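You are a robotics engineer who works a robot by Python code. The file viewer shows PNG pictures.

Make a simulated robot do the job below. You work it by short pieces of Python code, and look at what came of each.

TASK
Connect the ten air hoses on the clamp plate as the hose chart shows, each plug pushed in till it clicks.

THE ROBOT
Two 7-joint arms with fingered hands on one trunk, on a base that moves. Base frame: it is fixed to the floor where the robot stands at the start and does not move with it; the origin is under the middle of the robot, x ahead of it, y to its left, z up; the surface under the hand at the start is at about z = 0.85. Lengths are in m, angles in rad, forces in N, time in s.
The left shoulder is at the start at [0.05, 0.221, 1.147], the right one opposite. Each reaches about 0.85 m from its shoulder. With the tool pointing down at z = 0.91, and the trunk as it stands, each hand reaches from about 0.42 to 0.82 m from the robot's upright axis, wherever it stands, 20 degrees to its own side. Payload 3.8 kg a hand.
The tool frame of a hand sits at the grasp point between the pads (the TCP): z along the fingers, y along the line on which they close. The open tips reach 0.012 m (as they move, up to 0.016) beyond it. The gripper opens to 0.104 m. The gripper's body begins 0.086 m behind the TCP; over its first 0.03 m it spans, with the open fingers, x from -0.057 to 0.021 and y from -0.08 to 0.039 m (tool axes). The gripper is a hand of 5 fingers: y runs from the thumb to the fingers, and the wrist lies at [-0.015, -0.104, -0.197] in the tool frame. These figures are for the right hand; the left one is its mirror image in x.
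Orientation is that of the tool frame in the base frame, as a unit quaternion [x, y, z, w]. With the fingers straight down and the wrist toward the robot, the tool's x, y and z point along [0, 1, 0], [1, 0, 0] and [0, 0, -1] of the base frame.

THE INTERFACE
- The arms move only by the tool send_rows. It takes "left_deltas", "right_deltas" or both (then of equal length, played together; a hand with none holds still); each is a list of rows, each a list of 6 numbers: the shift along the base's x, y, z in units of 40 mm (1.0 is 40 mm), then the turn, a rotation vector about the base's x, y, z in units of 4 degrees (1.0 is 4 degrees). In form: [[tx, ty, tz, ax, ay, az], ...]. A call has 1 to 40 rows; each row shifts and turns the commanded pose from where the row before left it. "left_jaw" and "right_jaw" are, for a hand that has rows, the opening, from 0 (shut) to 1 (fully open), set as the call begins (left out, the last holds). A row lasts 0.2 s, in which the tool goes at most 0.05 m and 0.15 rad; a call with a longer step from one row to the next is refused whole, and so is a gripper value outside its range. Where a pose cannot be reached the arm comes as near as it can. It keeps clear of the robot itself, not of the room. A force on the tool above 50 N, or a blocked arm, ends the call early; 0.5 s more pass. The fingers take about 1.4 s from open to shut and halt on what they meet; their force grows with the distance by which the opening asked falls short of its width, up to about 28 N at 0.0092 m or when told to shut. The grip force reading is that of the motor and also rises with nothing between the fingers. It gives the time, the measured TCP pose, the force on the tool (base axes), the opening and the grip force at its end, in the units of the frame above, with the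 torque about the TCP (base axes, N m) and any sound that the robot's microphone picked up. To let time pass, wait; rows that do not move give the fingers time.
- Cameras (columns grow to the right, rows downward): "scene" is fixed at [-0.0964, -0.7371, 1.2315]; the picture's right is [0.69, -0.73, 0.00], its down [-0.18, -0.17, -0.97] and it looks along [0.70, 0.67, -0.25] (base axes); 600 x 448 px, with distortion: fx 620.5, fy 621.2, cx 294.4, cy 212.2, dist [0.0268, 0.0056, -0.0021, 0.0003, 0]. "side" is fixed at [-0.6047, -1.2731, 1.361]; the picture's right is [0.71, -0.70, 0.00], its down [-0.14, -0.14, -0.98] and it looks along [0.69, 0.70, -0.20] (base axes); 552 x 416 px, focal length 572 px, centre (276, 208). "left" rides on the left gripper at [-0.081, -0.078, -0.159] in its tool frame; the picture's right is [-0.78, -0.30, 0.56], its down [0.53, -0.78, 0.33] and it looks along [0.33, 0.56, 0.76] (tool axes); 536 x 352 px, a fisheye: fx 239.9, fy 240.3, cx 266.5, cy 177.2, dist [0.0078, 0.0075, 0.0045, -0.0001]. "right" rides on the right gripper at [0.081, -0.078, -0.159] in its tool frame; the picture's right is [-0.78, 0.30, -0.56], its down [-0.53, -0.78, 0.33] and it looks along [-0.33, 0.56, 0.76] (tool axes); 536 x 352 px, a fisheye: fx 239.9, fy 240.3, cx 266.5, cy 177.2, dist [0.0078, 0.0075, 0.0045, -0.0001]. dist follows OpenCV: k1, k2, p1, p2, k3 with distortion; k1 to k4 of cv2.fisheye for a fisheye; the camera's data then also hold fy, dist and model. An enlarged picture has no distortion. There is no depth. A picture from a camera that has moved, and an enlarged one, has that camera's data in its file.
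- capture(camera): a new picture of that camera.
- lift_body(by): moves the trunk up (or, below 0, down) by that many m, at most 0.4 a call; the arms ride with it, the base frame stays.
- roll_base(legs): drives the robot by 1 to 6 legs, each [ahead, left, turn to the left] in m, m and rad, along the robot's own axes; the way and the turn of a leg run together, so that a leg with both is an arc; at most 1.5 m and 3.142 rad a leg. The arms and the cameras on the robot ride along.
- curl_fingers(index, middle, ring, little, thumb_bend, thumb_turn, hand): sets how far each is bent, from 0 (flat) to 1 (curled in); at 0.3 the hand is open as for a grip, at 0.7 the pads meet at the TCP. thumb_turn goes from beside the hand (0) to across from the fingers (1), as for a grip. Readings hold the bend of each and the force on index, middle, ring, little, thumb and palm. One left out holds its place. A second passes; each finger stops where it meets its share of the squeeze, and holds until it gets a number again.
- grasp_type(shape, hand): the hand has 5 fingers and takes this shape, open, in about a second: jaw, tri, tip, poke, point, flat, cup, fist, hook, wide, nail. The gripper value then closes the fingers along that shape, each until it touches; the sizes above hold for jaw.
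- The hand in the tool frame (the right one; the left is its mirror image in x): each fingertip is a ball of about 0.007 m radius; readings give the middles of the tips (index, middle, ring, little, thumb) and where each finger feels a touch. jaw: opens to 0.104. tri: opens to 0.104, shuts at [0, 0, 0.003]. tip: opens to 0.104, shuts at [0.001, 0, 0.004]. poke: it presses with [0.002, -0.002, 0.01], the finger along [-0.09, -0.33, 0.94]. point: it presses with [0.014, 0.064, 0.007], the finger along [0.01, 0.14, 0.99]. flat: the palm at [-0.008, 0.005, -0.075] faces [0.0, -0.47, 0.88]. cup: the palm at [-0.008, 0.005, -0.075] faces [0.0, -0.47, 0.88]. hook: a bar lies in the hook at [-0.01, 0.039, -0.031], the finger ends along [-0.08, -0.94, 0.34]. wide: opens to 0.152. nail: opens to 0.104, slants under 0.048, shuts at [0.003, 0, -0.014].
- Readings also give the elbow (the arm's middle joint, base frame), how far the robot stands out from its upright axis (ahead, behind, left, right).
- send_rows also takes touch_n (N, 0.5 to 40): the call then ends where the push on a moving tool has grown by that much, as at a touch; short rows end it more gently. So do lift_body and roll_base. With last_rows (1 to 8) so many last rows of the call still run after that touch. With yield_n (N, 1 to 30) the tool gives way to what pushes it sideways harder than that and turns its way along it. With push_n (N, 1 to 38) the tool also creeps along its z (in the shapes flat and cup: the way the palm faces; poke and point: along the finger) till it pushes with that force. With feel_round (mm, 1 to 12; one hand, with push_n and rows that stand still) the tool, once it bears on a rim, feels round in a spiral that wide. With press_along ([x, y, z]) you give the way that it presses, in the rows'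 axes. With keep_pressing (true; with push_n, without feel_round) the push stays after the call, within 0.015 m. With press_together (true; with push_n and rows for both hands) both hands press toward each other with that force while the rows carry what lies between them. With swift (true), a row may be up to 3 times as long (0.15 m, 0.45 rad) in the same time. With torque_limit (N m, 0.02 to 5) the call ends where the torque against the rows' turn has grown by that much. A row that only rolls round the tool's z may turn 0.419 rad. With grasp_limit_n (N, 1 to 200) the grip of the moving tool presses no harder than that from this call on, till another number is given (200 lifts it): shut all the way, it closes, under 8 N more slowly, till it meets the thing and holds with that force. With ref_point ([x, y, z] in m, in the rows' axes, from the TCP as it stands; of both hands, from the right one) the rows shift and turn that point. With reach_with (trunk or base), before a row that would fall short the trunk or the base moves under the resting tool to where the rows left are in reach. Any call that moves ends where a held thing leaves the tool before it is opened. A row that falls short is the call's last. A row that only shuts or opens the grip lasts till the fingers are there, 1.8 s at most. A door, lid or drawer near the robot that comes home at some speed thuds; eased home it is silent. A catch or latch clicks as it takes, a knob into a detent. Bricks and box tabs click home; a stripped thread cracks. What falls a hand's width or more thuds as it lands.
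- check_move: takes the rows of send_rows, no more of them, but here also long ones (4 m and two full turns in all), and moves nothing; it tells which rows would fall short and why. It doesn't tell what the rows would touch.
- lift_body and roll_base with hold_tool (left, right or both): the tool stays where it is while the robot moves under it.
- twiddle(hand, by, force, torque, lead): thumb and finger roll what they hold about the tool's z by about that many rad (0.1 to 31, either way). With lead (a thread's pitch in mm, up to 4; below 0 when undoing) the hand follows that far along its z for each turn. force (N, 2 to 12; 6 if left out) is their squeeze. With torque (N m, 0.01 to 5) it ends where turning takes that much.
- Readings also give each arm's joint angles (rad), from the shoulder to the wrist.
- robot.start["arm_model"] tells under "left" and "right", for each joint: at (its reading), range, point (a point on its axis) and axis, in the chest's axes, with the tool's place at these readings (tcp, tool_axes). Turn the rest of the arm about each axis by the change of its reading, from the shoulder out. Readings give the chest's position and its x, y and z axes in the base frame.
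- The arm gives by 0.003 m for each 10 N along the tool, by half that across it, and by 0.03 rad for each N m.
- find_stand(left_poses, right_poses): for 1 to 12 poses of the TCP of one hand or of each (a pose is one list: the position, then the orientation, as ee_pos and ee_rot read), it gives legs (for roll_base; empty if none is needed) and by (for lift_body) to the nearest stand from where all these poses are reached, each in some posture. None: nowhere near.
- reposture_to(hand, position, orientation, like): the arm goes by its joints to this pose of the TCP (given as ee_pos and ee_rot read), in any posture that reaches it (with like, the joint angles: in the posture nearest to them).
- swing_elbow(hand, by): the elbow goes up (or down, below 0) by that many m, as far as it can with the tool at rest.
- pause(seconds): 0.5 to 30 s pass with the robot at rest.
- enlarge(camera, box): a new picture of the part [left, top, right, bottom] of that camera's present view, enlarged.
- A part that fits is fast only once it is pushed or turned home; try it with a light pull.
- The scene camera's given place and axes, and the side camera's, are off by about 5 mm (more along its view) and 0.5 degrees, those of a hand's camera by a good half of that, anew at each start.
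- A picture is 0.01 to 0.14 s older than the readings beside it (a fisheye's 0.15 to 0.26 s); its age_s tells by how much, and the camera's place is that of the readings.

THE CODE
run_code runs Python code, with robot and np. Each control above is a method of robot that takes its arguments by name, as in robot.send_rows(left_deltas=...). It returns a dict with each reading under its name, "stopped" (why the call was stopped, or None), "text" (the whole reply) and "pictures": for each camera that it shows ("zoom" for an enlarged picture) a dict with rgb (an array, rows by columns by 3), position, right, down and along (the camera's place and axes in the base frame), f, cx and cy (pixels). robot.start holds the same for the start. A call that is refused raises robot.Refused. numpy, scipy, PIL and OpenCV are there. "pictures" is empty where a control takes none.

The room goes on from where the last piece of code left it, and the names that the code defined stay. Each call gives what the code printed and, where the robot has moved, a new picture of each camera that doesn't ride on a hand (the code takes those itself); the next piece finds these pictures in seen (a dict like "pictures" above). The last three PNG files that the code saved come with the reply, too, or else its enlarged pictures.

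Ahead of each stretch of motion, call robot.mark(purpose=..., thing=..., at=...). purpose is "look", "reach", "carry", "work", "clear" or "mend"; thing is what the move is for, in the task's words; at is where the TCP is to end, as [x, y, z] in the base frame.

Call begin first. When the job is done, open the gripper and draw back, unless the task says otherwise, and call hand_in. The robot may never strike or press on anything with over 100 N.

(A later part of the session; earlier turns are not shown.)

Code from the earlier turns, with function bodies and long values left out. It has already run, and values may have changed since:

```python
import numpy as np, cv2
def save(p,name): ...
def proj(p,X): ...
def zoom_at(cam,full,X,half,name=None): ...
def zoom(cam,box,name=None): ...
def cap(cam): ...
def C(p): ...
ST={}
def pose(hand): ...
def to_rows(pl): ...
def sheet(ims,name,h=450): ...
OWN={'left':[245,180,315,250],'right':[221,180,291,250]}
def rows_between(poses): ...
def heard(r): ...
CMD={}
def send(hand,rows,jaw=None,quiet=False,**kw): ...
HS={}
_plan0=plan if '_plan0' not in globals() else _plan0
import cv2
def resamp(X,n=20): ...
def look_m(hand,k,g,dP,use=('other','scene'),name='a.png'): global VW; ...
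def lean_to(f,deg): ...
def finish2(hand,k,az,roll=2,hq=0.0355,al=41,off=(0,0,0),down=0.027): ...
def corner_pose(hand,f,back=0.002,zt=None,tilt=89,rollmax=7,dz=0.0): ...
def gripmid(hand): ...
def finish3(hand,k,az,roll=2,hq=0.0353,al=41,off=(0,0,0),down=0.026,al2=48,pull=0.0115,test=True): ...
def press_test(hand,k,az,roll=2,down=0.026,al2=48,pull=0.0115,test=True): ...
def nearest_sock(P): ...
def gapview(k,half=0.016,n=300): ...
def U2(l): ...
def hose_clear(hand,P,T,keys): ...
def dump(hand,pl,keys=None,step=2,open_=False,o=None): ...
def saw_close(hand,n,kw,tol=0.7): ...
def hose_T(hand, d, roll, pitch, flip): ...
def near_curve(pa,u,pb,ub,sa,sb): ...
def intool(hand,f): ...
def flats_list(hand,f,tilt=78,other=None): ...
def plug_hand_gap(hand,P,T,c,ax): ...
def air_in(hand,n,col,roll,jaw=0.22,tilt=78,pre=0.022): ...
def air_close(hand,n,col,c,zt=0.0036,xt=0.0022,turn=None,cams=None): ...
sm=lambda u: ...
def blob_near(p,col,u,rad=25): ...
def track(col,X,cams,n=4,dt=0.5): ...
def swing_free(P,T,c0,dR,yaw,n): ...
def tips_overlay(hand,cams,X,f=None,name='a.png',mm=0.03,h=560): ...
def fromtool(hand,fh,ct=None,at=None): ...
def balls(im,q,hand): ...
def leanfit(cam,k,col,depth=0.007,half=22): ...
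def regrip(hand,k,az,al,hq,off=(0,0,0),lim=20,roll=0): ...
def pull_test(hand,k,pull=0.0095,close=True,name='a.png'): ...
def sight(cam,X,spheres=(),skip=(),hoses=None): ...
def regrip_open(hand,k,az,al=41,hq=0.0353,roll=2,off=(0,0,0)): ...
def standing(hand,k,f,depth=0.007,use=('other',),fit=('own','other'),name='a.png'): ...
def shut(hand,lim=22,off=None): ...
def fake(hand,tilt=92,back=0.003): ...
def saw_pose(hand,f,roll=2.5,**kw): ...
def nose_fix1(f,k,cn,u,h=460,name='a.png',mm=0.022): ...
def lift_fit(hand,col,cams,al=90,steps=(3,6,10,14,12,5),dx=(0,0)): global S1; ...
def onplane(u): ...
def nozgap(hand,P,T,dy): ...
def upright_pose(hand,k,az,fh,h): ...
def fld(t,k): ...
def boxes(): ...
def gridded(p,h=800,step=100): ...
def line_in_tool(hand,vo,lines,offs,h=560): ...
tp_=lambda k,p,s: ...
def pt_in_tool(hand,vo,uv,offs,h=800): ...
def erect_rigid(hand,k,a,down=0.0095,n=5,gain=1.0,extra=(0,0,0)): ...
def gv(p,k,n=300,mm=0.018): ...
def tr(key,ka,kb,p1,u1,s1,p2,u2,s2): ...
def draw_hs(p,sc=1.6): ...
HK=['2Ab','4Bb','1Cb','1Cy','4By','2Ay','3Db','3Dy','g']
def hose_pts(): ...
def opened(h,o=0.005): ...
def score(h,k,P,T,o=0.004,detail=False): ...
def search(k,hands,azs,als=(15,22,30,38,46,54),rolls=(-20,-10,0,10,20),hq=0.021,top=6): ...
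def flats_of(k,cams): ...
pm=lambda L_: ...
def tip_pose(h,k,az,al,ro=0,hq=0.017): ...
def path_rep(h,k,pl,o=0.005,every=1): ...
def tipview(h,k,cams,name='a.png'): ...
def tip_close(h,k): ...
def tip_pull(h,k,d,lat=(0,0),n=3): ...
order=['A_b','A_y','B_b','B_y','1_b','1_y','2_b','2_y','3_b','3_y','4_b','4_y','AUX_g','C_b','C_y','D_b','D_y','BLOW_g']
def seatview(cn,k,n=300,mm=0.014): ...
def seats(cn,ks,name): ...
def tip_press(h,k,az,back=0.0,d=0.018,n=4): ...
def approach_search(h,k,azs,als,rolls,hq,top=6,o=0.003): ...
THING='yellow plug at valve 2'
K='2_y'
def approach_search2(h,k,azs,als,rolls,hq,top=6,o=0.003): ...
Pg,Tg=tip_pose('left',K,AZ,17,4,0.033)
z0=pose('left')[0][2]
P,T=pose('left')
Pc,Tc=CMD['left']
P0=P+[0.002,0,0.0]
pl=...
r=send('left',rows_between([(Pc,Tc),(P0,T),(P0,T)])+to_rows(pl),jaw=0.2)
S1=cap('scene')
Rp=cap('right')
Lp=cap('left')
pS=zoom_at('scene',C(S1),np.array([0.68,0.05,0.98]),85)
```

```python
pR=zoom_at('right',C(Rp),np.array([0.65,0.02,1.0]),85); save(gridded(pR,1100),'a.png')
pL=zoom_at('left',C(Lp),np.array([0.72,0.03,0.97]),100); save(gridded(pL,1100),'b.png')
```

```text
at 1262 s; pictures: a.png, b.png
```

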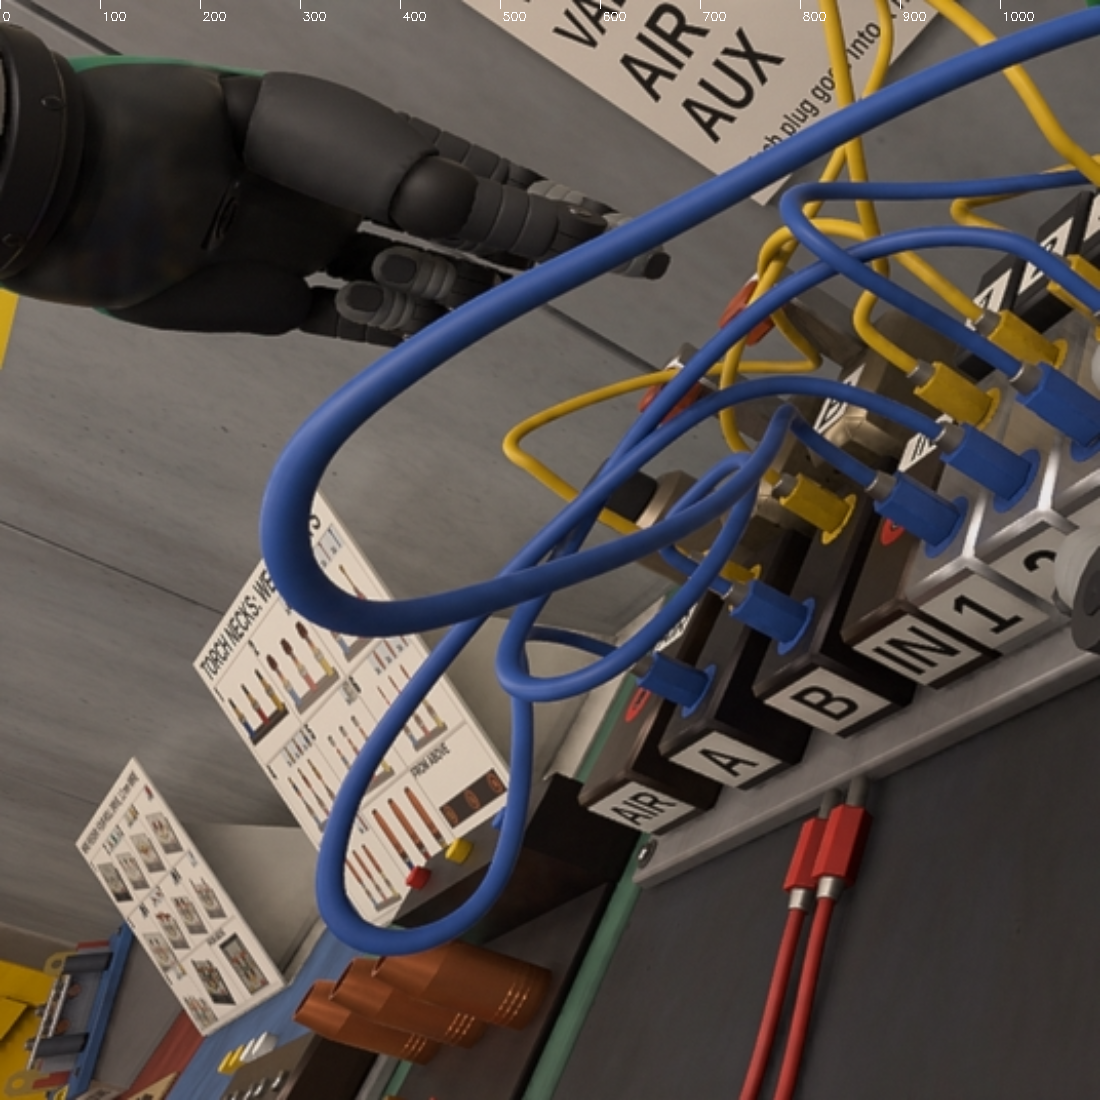

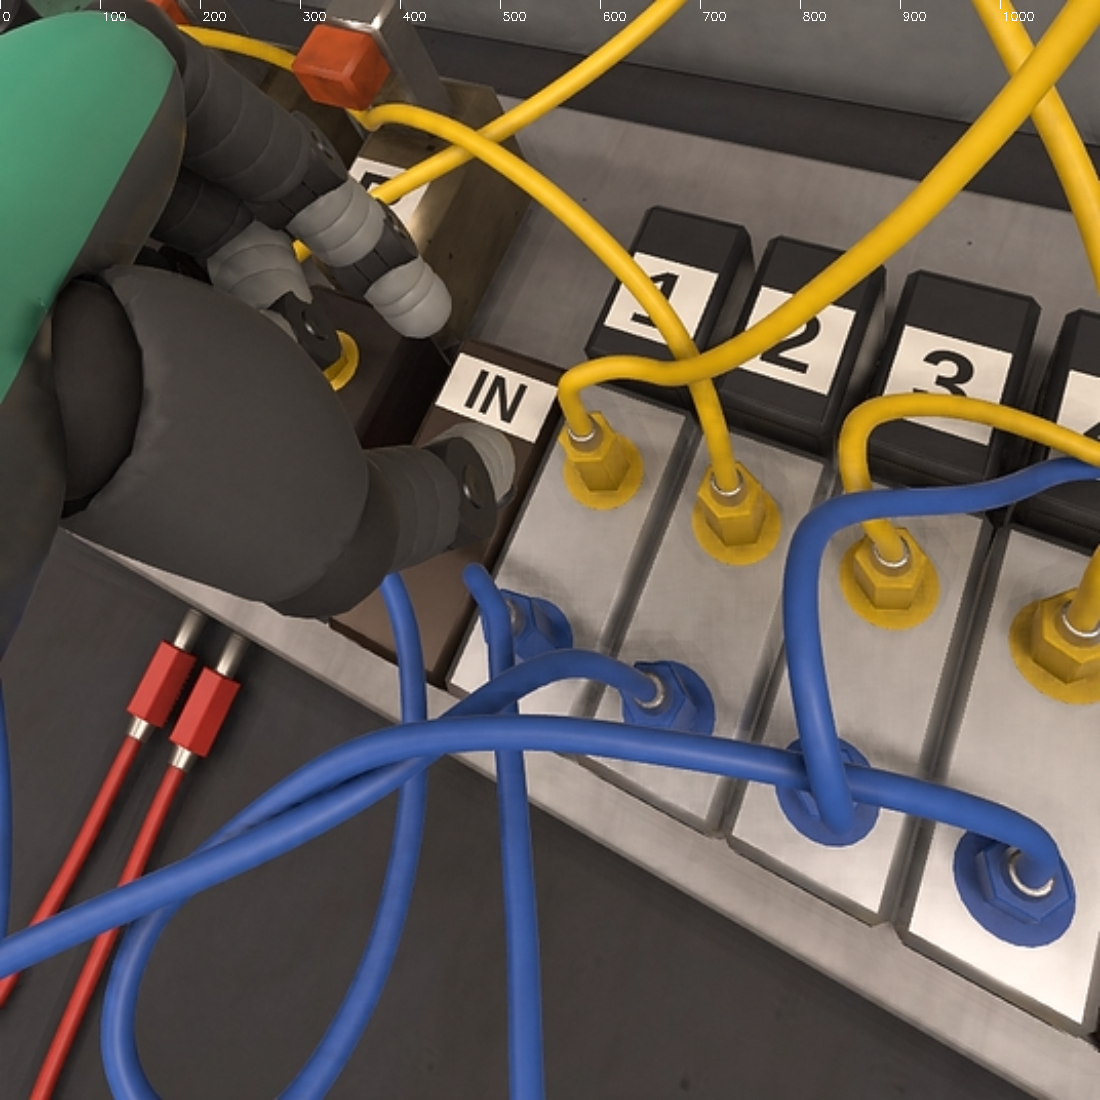

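```python
import inspect
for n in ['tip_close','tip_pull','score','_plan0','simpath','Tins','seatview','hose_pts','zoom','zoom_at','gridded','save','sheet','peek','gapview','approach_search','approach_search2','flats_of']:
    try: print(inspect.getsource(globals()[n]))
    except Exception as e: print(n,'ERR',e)
pS=cap('scene'); pL=cap('left'); pR=cap('right')
save(cv2.resize(pS['rgb'],None,fx=2.5,fy=2.5,interpolation=cv2.INTER_CUBIC),'a.png')
save(cv2.resize(pL['rgb'],None,fx=2.5,fy=2.5,interpolation=cv2.INTER_CUBIC),'b.png')
save(cv2.resize(pR['rgb'],None,fx=2.5,fy=2.5,interpolation=cv2.INTER_CUBIC),'c.png')
```

```text
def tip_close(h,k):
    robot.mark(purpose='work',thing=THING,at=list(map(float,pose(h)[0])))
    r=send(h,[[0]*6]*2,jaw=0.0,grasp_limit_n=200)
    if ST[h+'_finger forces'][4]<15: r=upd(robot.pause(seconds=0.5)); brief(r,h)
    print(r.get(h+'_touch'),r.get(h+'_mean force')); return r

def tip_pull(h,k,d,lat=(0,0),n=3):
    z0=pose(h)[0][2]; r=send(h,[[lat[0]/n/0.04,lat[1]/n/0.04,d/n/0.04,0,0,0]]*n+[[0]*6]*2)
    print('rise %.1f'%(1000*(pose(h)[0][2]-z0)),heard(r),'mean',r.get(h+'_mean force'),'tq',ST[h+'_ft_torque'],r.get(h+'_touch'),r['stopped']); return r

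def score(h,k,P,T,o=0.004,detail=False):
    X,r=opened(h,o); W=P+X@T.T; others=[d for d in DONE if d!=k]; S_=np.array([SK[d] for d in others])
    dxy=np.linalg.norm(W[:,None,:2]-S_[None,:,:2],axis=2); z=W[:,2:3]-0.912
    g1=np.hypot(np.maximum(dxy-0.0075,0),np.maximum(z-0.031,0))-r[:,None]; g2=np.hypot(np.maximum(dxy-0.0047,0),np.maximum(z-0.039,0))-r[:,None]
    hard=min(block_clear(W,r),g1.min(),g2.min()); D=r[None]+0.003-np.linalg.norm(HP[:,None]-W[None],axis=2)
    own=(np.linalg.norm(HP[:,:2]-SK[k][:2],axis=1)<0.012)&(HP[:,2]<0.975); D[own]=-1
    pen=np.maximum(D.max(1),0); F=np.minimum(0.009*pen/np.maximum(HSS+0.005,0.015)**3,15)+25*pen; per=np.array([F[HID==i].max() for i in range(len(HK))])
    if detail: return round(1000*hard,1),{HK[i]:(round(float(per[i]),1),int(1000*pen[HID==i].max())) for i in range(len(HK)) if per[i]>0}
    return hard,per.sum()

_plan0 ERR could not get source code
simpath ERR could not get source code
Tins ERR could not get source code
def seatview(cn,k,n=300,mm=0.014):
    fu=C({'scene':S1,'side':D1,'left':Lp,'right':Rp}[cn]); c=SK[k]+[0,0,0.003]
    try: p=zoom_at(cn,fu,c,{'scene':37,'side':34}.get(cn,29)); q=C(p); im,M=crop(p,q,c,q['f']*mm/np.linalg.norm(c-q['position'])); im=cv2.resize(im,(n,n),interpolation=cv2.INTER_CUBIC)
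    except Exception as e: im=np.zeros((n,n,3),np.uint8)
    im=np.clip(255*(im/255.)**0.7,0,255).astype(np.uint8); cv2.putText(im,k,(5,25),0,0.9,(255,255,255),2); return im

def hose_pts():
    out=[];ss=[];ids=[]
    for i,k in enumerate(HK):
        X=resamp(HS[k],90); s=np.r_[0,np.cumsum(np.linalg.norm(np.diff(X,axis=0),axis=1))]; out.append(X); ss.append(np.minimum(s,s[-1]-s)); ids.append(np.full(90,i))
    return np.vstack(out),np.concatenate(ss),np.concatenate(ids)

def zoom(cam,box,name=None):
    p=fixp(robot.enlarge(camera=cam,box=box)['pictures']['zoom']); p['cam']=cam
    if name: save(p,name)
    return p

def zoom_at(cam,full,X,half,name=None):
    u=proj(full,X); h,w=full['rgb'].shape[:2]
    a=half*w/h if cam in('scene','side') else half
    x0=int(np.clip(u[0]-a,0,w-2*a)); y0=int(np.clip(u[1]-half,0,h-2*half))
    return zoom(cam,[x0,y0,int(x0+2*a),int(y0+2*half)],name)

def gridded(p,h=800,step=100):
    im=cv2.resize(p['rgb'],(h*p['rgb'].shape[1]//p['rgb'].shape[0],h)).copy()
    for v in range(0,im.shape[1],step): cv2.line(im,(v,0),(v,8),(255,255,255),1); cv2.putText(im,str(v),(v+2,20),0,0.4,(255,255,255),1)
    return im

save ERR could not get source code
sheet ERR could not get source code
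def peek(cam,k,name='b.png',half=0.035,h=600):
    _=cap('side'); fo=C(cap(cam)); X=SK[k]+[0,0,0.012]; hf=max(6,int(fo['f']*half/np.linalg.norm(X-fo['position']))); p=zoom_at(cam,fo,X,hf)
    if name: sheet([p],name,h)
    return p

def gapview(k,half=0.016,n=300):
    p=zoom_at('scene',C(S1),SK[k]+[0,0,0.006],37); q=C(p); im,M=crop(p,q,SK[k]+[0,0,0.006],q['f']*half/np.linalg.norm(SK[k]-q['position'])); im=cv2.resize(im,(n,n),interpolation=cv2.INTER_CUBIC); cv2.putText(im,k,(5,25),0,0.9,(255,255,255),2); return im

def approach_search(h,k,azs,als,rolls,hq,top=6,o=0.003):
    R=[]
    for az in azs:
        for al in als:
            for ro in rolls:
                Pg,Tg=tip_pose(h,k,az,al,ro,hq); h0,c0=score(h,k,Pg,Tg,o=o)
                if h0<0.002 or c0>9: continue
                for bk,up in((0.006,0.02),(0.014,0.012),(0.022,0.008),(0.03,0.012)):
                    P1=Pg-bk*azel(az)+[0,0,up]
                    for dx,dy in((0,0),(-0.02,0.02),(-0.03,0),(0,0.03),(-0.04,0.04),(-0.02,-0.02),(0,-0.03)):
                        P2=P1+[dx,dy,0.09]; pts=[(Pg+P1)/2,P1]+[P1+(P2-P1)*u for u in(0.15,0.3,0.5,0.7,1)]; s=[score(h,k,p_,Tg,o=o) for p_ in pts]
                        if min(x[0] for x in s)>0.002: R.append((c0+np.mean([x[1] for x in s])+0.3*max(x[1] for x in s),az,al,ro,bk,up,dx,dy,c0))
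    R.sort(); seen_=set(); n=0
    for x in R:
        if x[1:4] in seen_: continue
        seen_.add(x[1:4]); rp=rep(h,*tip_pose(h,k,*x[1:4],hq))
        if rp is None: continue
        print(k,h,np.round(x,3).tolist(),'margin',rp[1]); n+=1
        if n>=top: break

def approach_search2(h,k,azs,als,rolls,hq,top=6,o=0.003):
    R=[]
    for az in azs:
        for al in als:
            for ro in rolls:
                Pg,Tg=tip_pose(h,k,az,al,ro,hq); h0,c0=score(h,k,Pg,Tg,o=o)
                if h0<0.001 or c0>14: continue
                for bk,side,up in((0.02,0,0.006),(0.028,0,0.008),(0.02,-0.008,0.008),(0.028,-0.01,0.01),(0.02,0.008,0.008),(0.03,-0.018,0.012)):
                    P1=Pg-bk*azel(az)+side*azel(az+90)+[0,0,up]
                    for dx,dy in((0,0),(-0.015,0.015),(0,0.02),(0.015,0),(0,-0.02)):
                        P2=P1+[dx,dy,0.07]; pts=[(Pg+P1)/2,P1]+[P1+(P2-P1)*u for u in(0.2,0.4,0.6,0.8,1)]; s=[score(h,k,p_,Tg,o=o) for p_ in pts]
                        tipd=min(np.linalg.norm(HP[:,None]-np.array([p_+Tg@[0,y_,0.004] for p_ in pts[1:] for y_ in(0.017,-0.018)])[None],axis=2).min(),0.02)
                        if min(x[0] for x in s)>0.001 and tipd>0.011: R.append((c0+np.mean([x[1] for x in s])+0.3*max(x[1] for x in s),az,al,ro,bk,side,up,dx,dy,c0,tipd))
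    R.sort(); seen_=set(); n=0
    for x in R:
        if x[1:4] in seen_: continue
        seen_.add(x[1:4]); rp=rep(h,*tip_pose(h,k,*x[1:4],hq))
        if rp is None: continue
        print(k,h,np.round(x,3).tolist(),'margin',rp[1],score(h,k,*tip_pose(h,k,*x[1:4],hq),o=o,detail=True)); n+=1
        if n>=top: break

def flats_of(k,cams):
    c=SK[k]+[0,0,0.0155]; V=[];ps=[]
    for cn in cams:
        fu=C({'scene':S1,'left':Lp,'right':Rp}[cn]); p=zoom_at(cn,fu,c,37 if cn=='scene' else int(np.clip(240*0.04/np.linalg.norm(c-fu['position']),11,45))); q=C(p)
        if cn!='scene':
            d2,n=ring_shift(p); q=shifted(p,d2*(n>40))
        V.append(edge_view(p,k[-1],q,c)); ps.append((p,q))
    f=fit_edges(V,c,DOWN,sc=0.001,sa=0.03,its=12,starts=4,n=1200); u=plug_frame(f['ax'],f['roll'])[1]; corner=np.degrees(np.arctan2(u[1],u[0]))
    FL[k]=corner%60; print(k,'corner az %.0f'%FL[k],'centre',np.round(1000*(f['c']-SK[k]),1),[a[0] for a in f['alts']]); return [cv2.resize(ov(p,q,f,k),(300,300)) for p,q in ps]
at 1262 s; pictures: a.png, b.png, c.png
```

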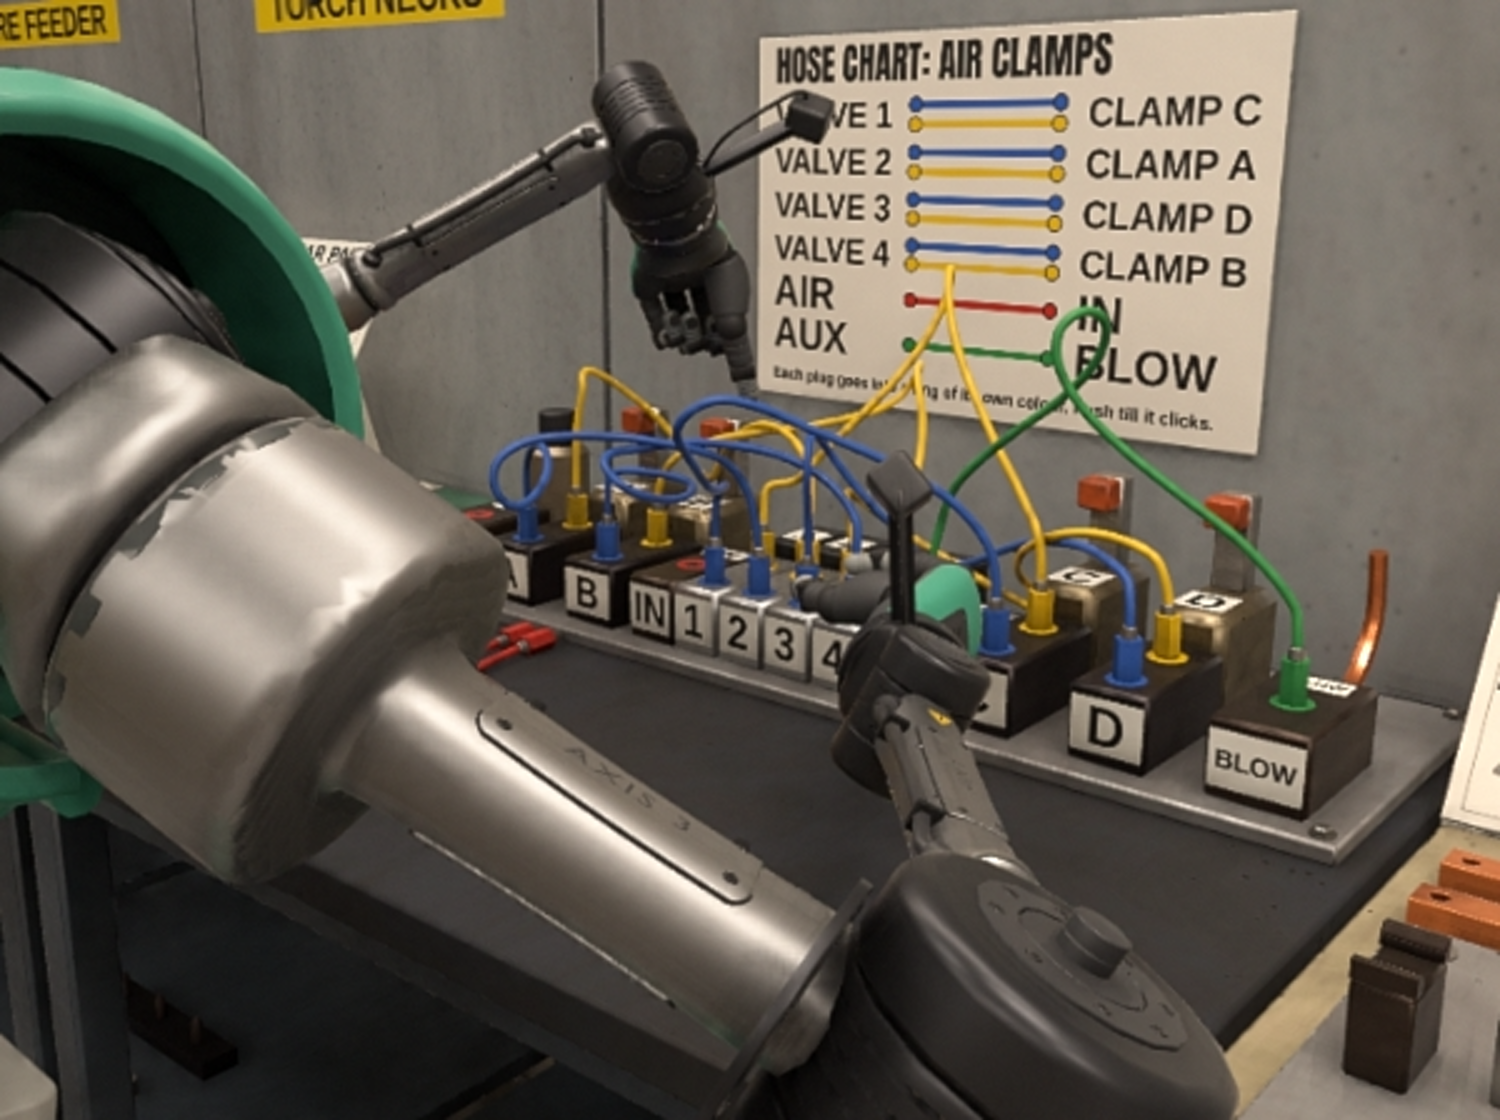

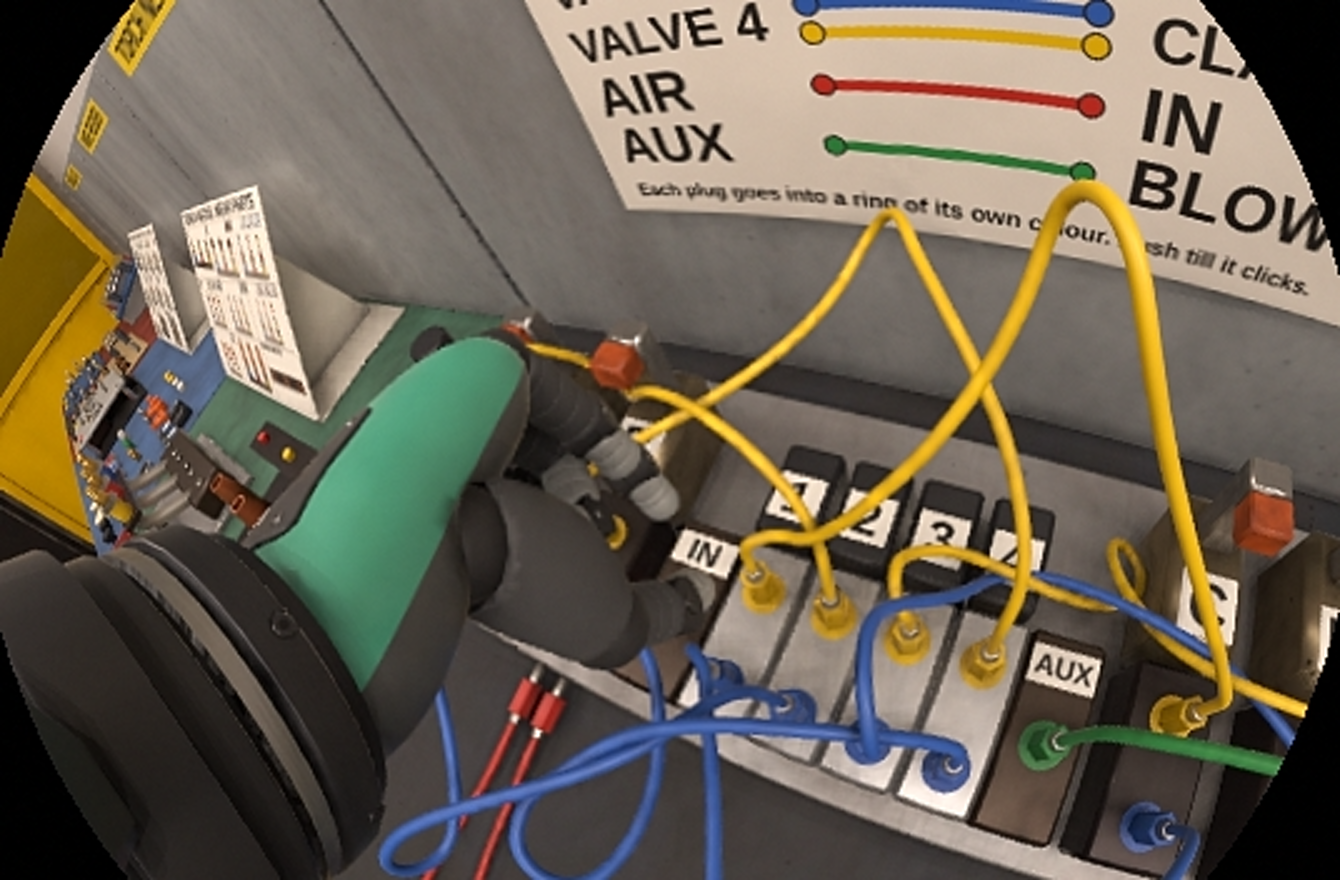

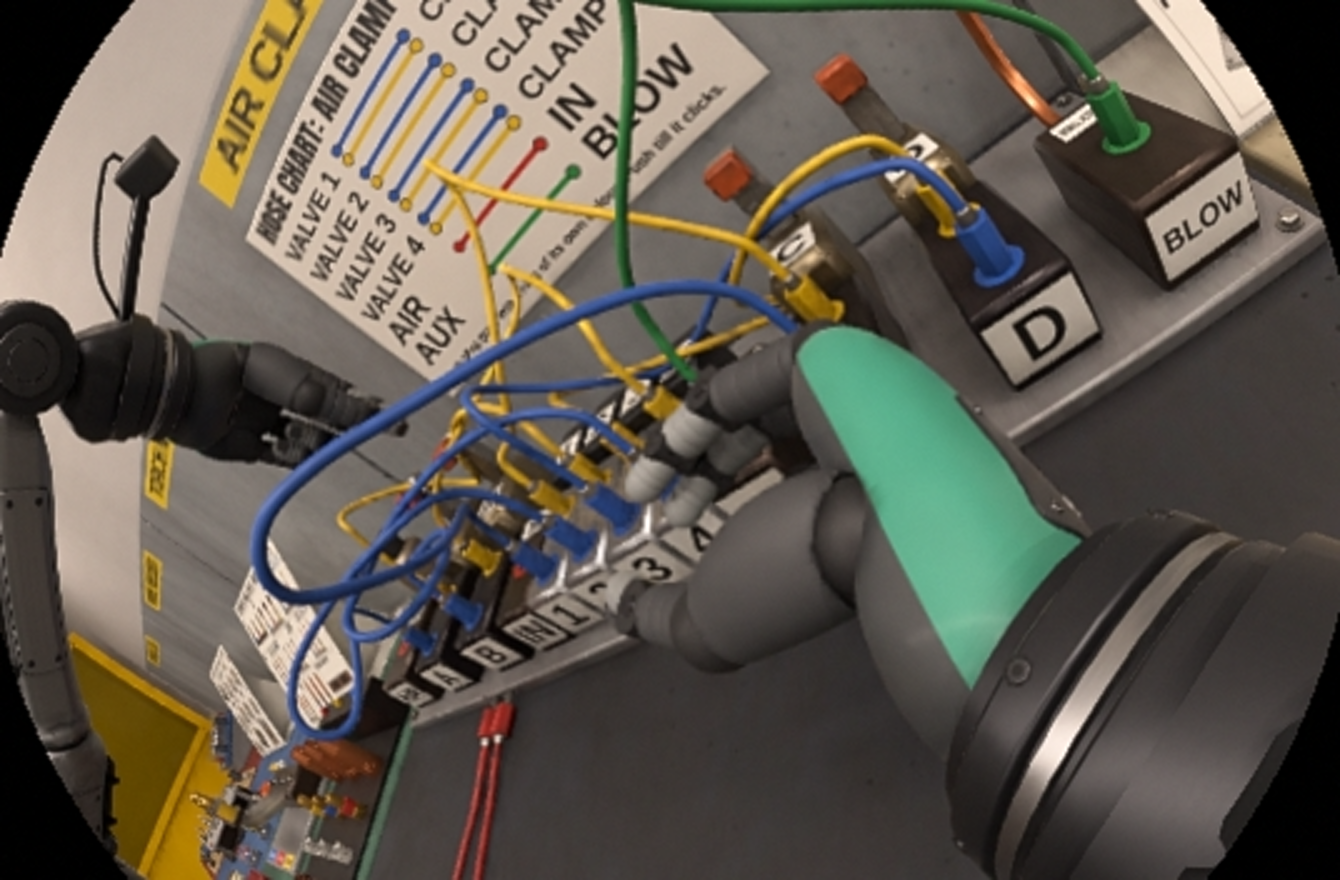

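```python
Lp=cap('left'); Rp=cap('right')
print(order if 'order' in globals() else None)
seats('left',['1_y','2_y','3_y','4_y','AUX_g','C_y','1_b','2_b','3_b','4_b','C_b','B_y'],'a.png')
seats('right',['1_y','2_y','3_y','4_y','D_y','C_y','1_b','2_b','3_b','B_b','D_b','BLOW_g'],'b.png')
seats('scene',['A_b','A_y','B_b','B_y','1_b','2_b','1_y','C_b','C_y','D_b','D_y','BLOW_g'],'c.png')
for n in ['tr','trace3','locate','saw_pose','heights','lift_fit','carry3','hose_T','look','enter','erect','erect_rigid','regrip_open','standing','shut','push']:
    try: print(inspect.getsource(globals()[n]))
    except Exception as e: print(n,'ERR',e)
```

```text
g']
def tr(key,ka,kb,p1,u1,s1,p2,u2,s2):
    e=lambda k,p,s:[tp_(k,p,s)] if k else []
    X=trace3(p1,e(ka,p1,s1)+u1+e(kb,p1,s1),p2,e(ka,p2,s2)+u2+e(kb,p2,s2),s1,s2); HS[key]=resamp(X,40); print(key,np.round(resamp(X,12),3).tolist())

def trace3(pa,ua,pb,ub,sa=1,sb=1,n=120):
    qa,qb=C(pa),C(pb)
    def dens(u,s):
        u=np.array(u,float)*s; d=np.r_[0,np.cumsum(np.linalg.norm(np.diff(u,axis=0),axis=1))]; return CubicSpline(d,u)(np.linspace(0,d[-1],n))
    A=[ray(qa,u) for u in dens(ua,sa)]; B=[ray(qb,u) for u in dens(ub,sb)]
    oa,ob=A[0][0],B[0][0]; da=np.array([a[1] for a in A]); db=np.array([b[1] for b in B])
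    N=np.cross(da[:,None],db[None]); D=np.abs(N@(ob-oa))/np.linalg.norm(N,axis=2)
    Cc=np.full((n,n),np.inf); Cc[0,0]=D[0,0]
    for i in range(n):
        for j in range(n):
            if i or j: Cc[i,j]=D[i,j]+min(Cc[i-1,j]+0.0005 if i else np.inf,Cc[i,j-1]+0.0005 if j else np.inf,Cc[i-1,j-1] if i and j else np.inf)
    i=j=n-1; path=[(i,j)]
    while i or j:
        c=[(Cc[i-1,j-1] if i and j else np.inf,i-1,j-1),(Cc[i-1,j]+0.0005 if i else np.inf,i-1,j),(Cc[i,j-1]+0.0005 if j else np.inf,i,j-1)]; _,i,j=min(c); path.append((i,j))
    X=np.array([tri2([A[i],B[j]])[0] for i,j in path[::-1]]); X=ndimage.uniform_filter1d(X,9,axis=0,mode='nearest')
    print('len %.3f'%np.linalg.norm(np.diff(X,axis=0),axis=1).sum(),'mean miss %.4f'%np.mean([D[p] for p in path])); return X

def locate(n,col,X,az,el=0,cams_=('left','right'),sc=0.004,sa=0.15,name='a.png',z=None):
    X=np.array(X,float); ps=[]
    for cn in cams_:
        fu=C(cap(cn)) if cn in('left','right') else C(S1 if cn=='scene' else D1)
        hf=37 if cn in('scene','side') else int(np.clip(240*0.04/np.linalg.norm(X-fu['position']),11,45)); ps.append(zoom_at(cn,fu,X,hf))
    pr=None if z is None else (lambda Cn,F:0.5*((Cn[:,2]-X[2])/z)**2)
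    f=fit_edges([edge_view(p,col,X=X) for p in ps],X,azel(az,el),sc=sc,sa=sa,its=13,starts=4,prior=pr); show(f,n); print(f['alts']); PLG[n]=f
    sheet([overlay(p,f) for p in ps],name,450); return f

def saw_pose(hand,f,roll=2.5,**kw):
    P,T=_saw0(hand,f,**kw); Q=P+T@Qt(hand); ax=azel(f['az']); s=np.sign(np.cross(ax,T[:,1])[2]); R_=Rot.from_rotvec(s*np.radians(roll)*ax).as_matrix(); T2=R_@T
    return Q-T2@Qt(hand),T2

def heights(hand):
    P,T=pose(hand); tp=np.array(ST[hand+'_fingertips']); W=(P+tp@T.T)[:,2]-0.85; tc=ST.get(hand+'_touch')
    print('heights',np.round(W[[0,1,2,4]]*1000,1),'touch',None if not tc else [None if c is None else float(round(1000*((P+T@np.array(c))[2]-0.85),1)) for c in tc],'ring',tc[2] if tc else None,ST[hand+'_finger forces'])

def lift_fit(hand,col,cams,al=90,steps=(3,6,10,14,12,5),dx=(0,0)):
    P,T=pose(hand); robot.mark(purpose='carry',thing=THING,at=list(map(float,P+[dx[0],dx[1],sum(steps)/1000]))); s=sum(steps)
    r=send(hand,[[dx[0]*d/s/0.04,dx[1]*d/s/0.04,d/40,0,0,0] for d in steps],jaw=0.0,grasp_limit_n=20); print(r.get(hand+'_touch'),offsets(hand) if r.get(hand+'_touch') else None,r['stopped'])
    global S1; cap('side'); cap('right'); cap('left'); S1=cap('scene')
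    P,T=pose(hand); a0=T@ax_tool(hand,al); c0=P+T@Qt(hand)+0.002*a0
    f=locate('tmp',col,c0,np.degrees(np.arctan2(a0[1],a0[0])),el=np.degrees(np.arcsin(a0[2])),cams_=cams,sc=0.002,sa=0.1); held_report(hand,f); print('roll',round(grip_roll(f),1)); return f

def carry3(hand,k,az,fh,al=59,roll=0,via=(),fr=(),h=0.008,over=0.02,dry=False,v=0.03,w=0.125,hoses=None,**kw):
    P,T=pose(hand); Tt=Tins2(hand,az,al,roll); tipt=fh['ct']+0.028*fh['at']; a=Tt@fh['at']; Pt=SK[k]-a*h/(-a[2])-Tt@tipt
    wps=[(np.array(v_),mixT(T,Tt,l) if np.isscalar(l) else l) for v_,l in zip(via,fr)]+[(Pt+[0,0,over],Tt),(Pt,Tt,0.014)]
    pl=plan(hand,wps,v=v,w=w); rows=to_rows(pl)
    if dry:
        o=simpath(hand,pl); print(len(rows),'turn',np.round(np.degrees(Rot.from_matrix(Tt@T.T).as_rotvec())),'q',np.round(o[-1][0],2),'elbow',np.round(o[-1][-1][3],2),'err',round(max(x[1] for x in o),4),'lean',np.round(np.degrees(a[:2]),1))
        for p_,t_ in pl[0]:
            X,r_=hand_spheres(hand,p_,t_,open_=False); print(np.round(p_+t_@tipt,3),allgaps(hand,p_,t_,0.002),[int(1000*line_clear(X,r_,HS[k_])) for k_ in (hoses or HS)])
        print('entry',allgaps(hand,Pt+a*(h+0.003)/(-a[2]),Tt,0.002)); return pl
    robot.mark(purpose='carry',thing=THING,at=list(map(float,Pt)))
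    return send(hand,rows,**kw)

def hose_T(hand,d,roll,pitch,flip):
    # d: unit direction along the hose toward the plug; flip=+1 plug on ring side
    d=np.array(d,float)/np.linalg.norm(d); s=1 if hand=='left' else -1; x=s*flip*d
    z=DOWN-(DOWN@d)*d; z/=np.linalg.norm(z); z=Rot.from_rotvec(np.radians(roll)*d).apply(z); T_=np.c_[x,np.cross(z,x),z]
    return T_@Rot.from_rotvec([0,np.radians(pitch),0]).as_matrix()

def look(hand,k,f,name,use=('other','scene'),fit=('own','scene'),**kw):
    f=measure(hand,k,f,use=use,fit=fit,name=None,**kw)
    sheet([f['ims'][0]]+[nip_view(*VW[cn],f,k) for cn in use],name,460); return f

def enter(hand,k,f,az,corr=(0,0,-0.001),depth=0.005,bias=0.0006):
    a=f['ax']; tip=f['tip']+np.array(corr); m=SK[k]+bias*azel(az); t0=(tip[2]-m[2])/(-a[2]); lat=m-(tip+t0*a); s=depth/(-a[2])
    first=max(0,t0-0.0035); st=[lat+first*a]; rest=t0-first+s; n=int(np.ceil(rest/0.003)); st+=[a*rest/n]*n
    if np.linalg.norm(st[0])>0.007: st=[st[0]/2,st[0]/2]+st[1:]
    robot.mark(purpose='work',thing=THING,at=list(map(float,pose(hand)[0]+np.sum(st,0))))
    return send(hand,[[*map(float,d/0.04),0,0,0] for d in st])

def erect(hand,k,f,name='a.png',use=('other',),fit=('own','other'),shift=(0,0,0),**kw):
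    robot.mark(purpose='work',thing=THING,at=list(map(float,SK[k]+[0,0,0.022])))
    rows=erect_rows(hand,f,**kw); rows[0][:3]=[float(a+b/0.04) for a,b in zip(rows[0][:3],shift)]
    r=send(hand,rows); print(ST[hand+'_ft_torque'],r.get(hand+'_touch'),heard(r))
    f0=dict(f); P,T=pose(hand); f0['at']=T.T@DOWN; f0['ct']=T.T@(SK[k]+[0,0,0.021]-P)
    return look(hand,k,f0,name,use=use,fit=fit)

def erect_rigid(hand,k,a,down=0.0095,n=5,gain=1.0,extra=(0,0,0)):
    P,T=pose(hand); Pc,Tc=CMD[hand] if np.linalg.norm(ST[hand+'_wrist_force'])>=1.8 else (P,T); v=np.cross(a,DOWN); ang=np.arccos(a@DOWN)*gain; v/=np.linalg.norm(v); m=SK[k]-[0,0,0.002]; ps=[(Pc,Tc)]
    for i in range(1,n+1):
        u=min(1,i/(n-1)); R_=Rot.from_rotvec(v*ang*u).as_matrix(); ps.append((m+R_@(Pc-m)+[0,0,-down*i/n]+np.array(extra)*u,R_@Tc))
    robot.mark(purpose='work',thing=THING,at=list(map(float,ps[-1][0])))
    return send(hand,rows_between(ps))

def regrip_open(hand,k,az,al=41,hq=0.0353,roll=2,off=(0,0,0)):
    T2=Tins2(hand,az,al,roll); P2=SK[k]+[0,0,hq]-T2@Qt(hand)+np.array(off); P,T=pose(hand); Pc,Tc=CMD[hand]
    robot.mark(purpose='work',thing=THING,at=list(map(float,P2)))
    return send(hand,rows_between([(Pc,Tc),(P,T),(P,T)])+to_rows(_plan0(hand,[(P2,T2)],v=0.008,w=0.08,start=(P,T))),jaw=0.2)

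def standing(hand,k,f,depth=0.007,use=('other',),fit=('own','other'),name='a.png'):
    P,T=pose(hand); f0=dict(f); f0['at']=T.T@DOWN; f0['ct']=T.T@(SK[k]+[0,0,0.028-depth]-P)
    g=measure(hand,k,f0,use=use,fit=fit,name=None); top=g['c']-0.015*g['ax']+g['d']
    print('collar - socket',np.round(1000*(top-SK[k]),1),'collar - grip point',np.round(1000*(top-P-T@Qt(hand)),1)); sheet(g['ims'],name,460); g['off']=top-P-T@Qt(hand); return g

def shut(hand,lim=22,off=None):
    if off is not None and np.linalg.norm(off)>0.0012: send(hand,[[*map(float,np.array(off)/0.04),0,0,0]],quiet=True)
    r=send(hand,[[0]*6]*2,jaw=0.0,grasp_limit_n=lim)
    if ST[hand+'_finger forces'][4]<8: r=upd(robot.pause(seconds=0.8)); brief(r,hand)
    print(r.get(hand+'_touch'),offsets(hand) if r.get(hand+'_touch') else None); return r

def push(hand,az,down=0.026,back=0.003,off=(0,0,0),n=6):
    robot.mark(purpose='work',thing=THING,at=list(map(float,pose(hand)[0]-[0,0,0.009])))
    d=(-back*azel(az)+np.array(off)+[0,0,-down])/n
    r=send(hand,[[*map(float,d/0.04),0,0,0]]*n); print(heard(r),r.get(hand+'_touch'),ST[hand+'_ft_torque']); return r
at 1262 s; pictures: a.png, b.png, c.png
```

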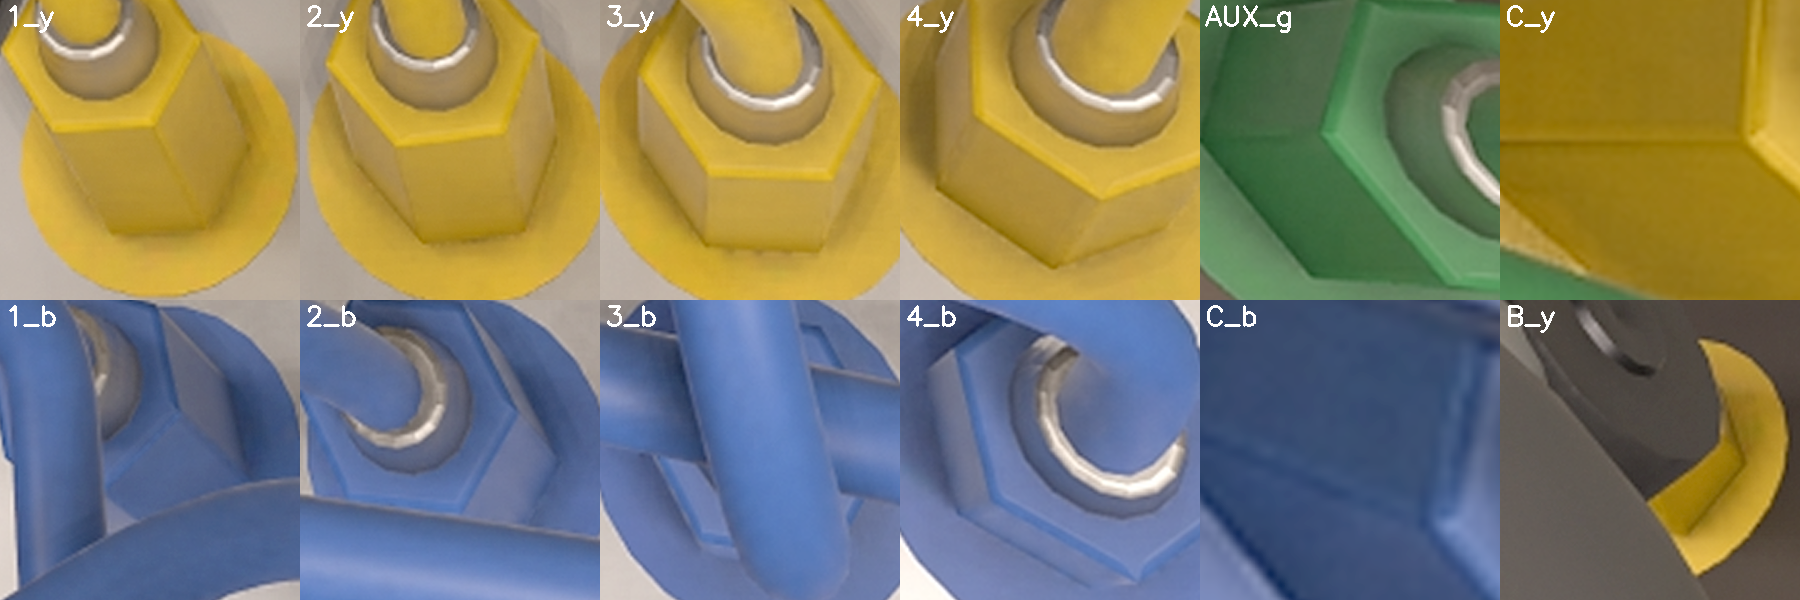

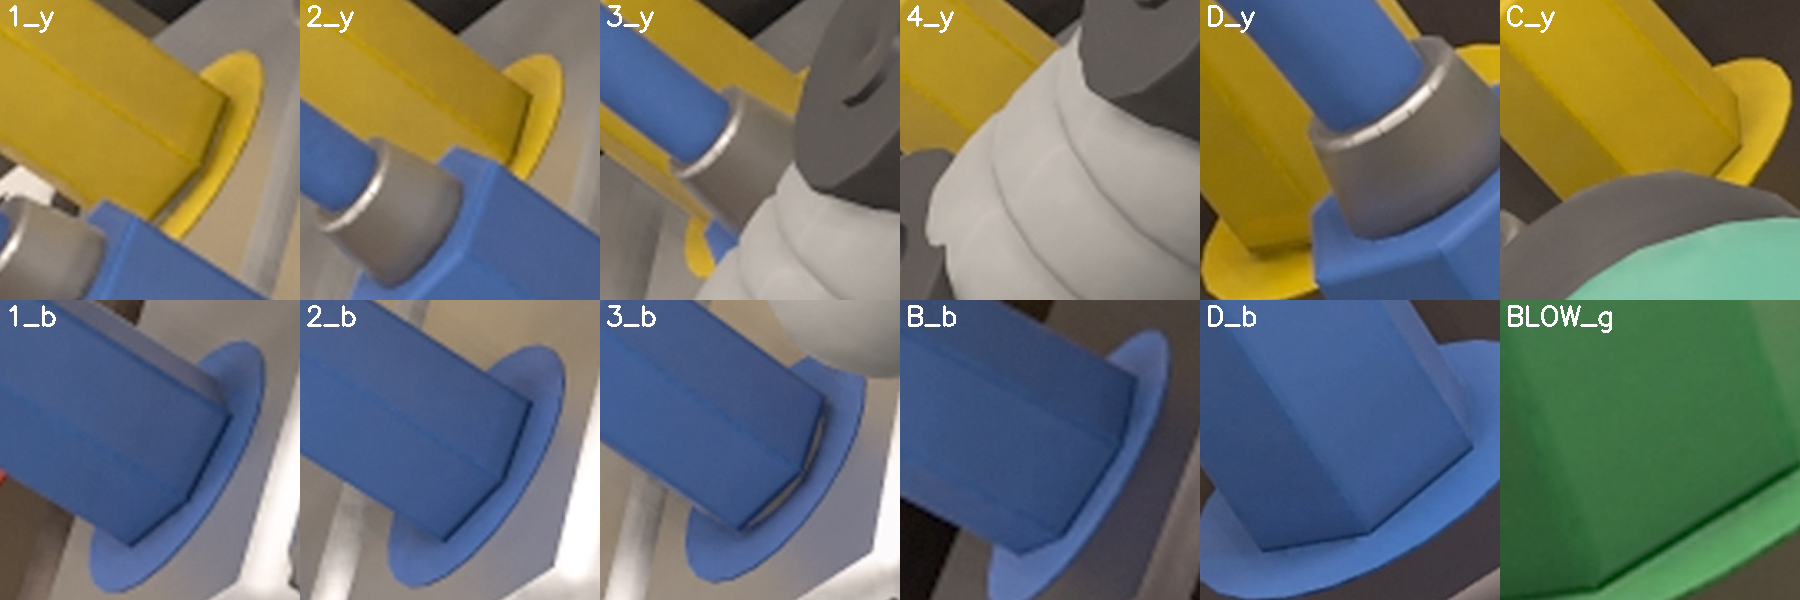

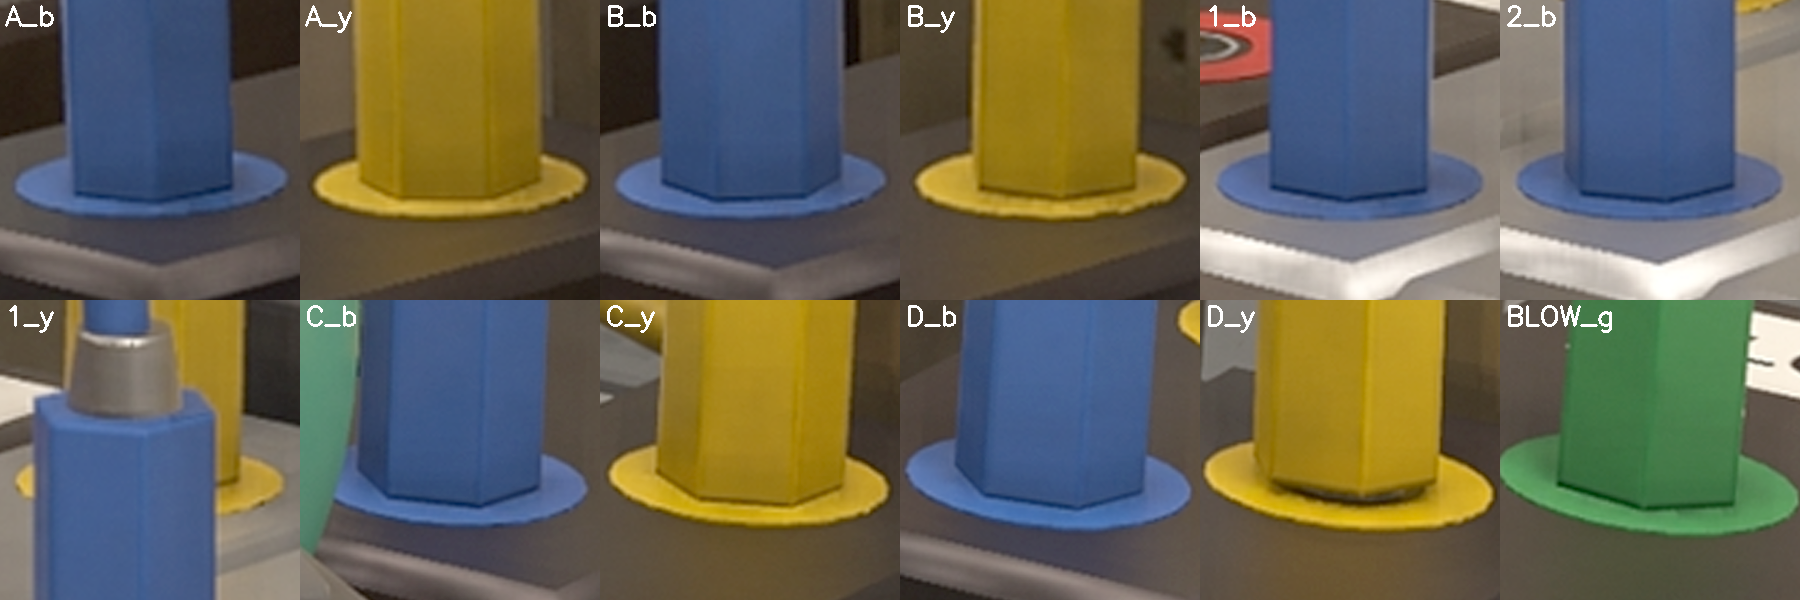

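```python
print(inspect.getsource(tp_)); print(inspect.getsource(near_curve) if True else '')
pS=zoom('scene',[185,140,385,290]); print(pS['rgb'].shape)
pL=cap('left'); pR=cap('right')
def drawH(p,h,keys=None):
    im=gridded(p,h); q=C(p); s=h/p['rgb'].shape[0]
    for k in (keys or HK):
        for X in resamp(HS[k],50):
            try:
                u=np.array(proj(q,X))*s; cv2.circle(im,(int(u[0]),int(u[1])),2,(255,0,255),-1)
            except Exception as e: pass
    return im
save(drawH(pS,1100),'a.png'); save(drawH(pL,1100),'b.png'); save(drawH(pR,1100),'c.png')
```

```text
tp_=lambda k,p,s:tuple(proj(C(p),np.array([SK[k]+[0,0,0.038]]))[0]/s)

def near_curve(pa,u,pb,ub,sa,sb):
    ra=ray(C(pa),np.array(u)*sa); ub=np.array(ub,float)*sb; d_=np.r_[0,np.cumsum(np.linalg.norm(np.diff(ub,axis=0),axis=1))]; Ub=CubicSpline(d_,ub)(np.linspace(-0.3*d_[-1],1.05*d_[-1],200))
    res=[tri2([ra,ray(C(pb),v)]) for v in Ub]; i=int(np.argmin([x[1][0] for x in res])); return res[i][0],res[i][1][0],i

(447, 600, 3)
at 1262 s; pictures: a.png, b.png, c.png
```

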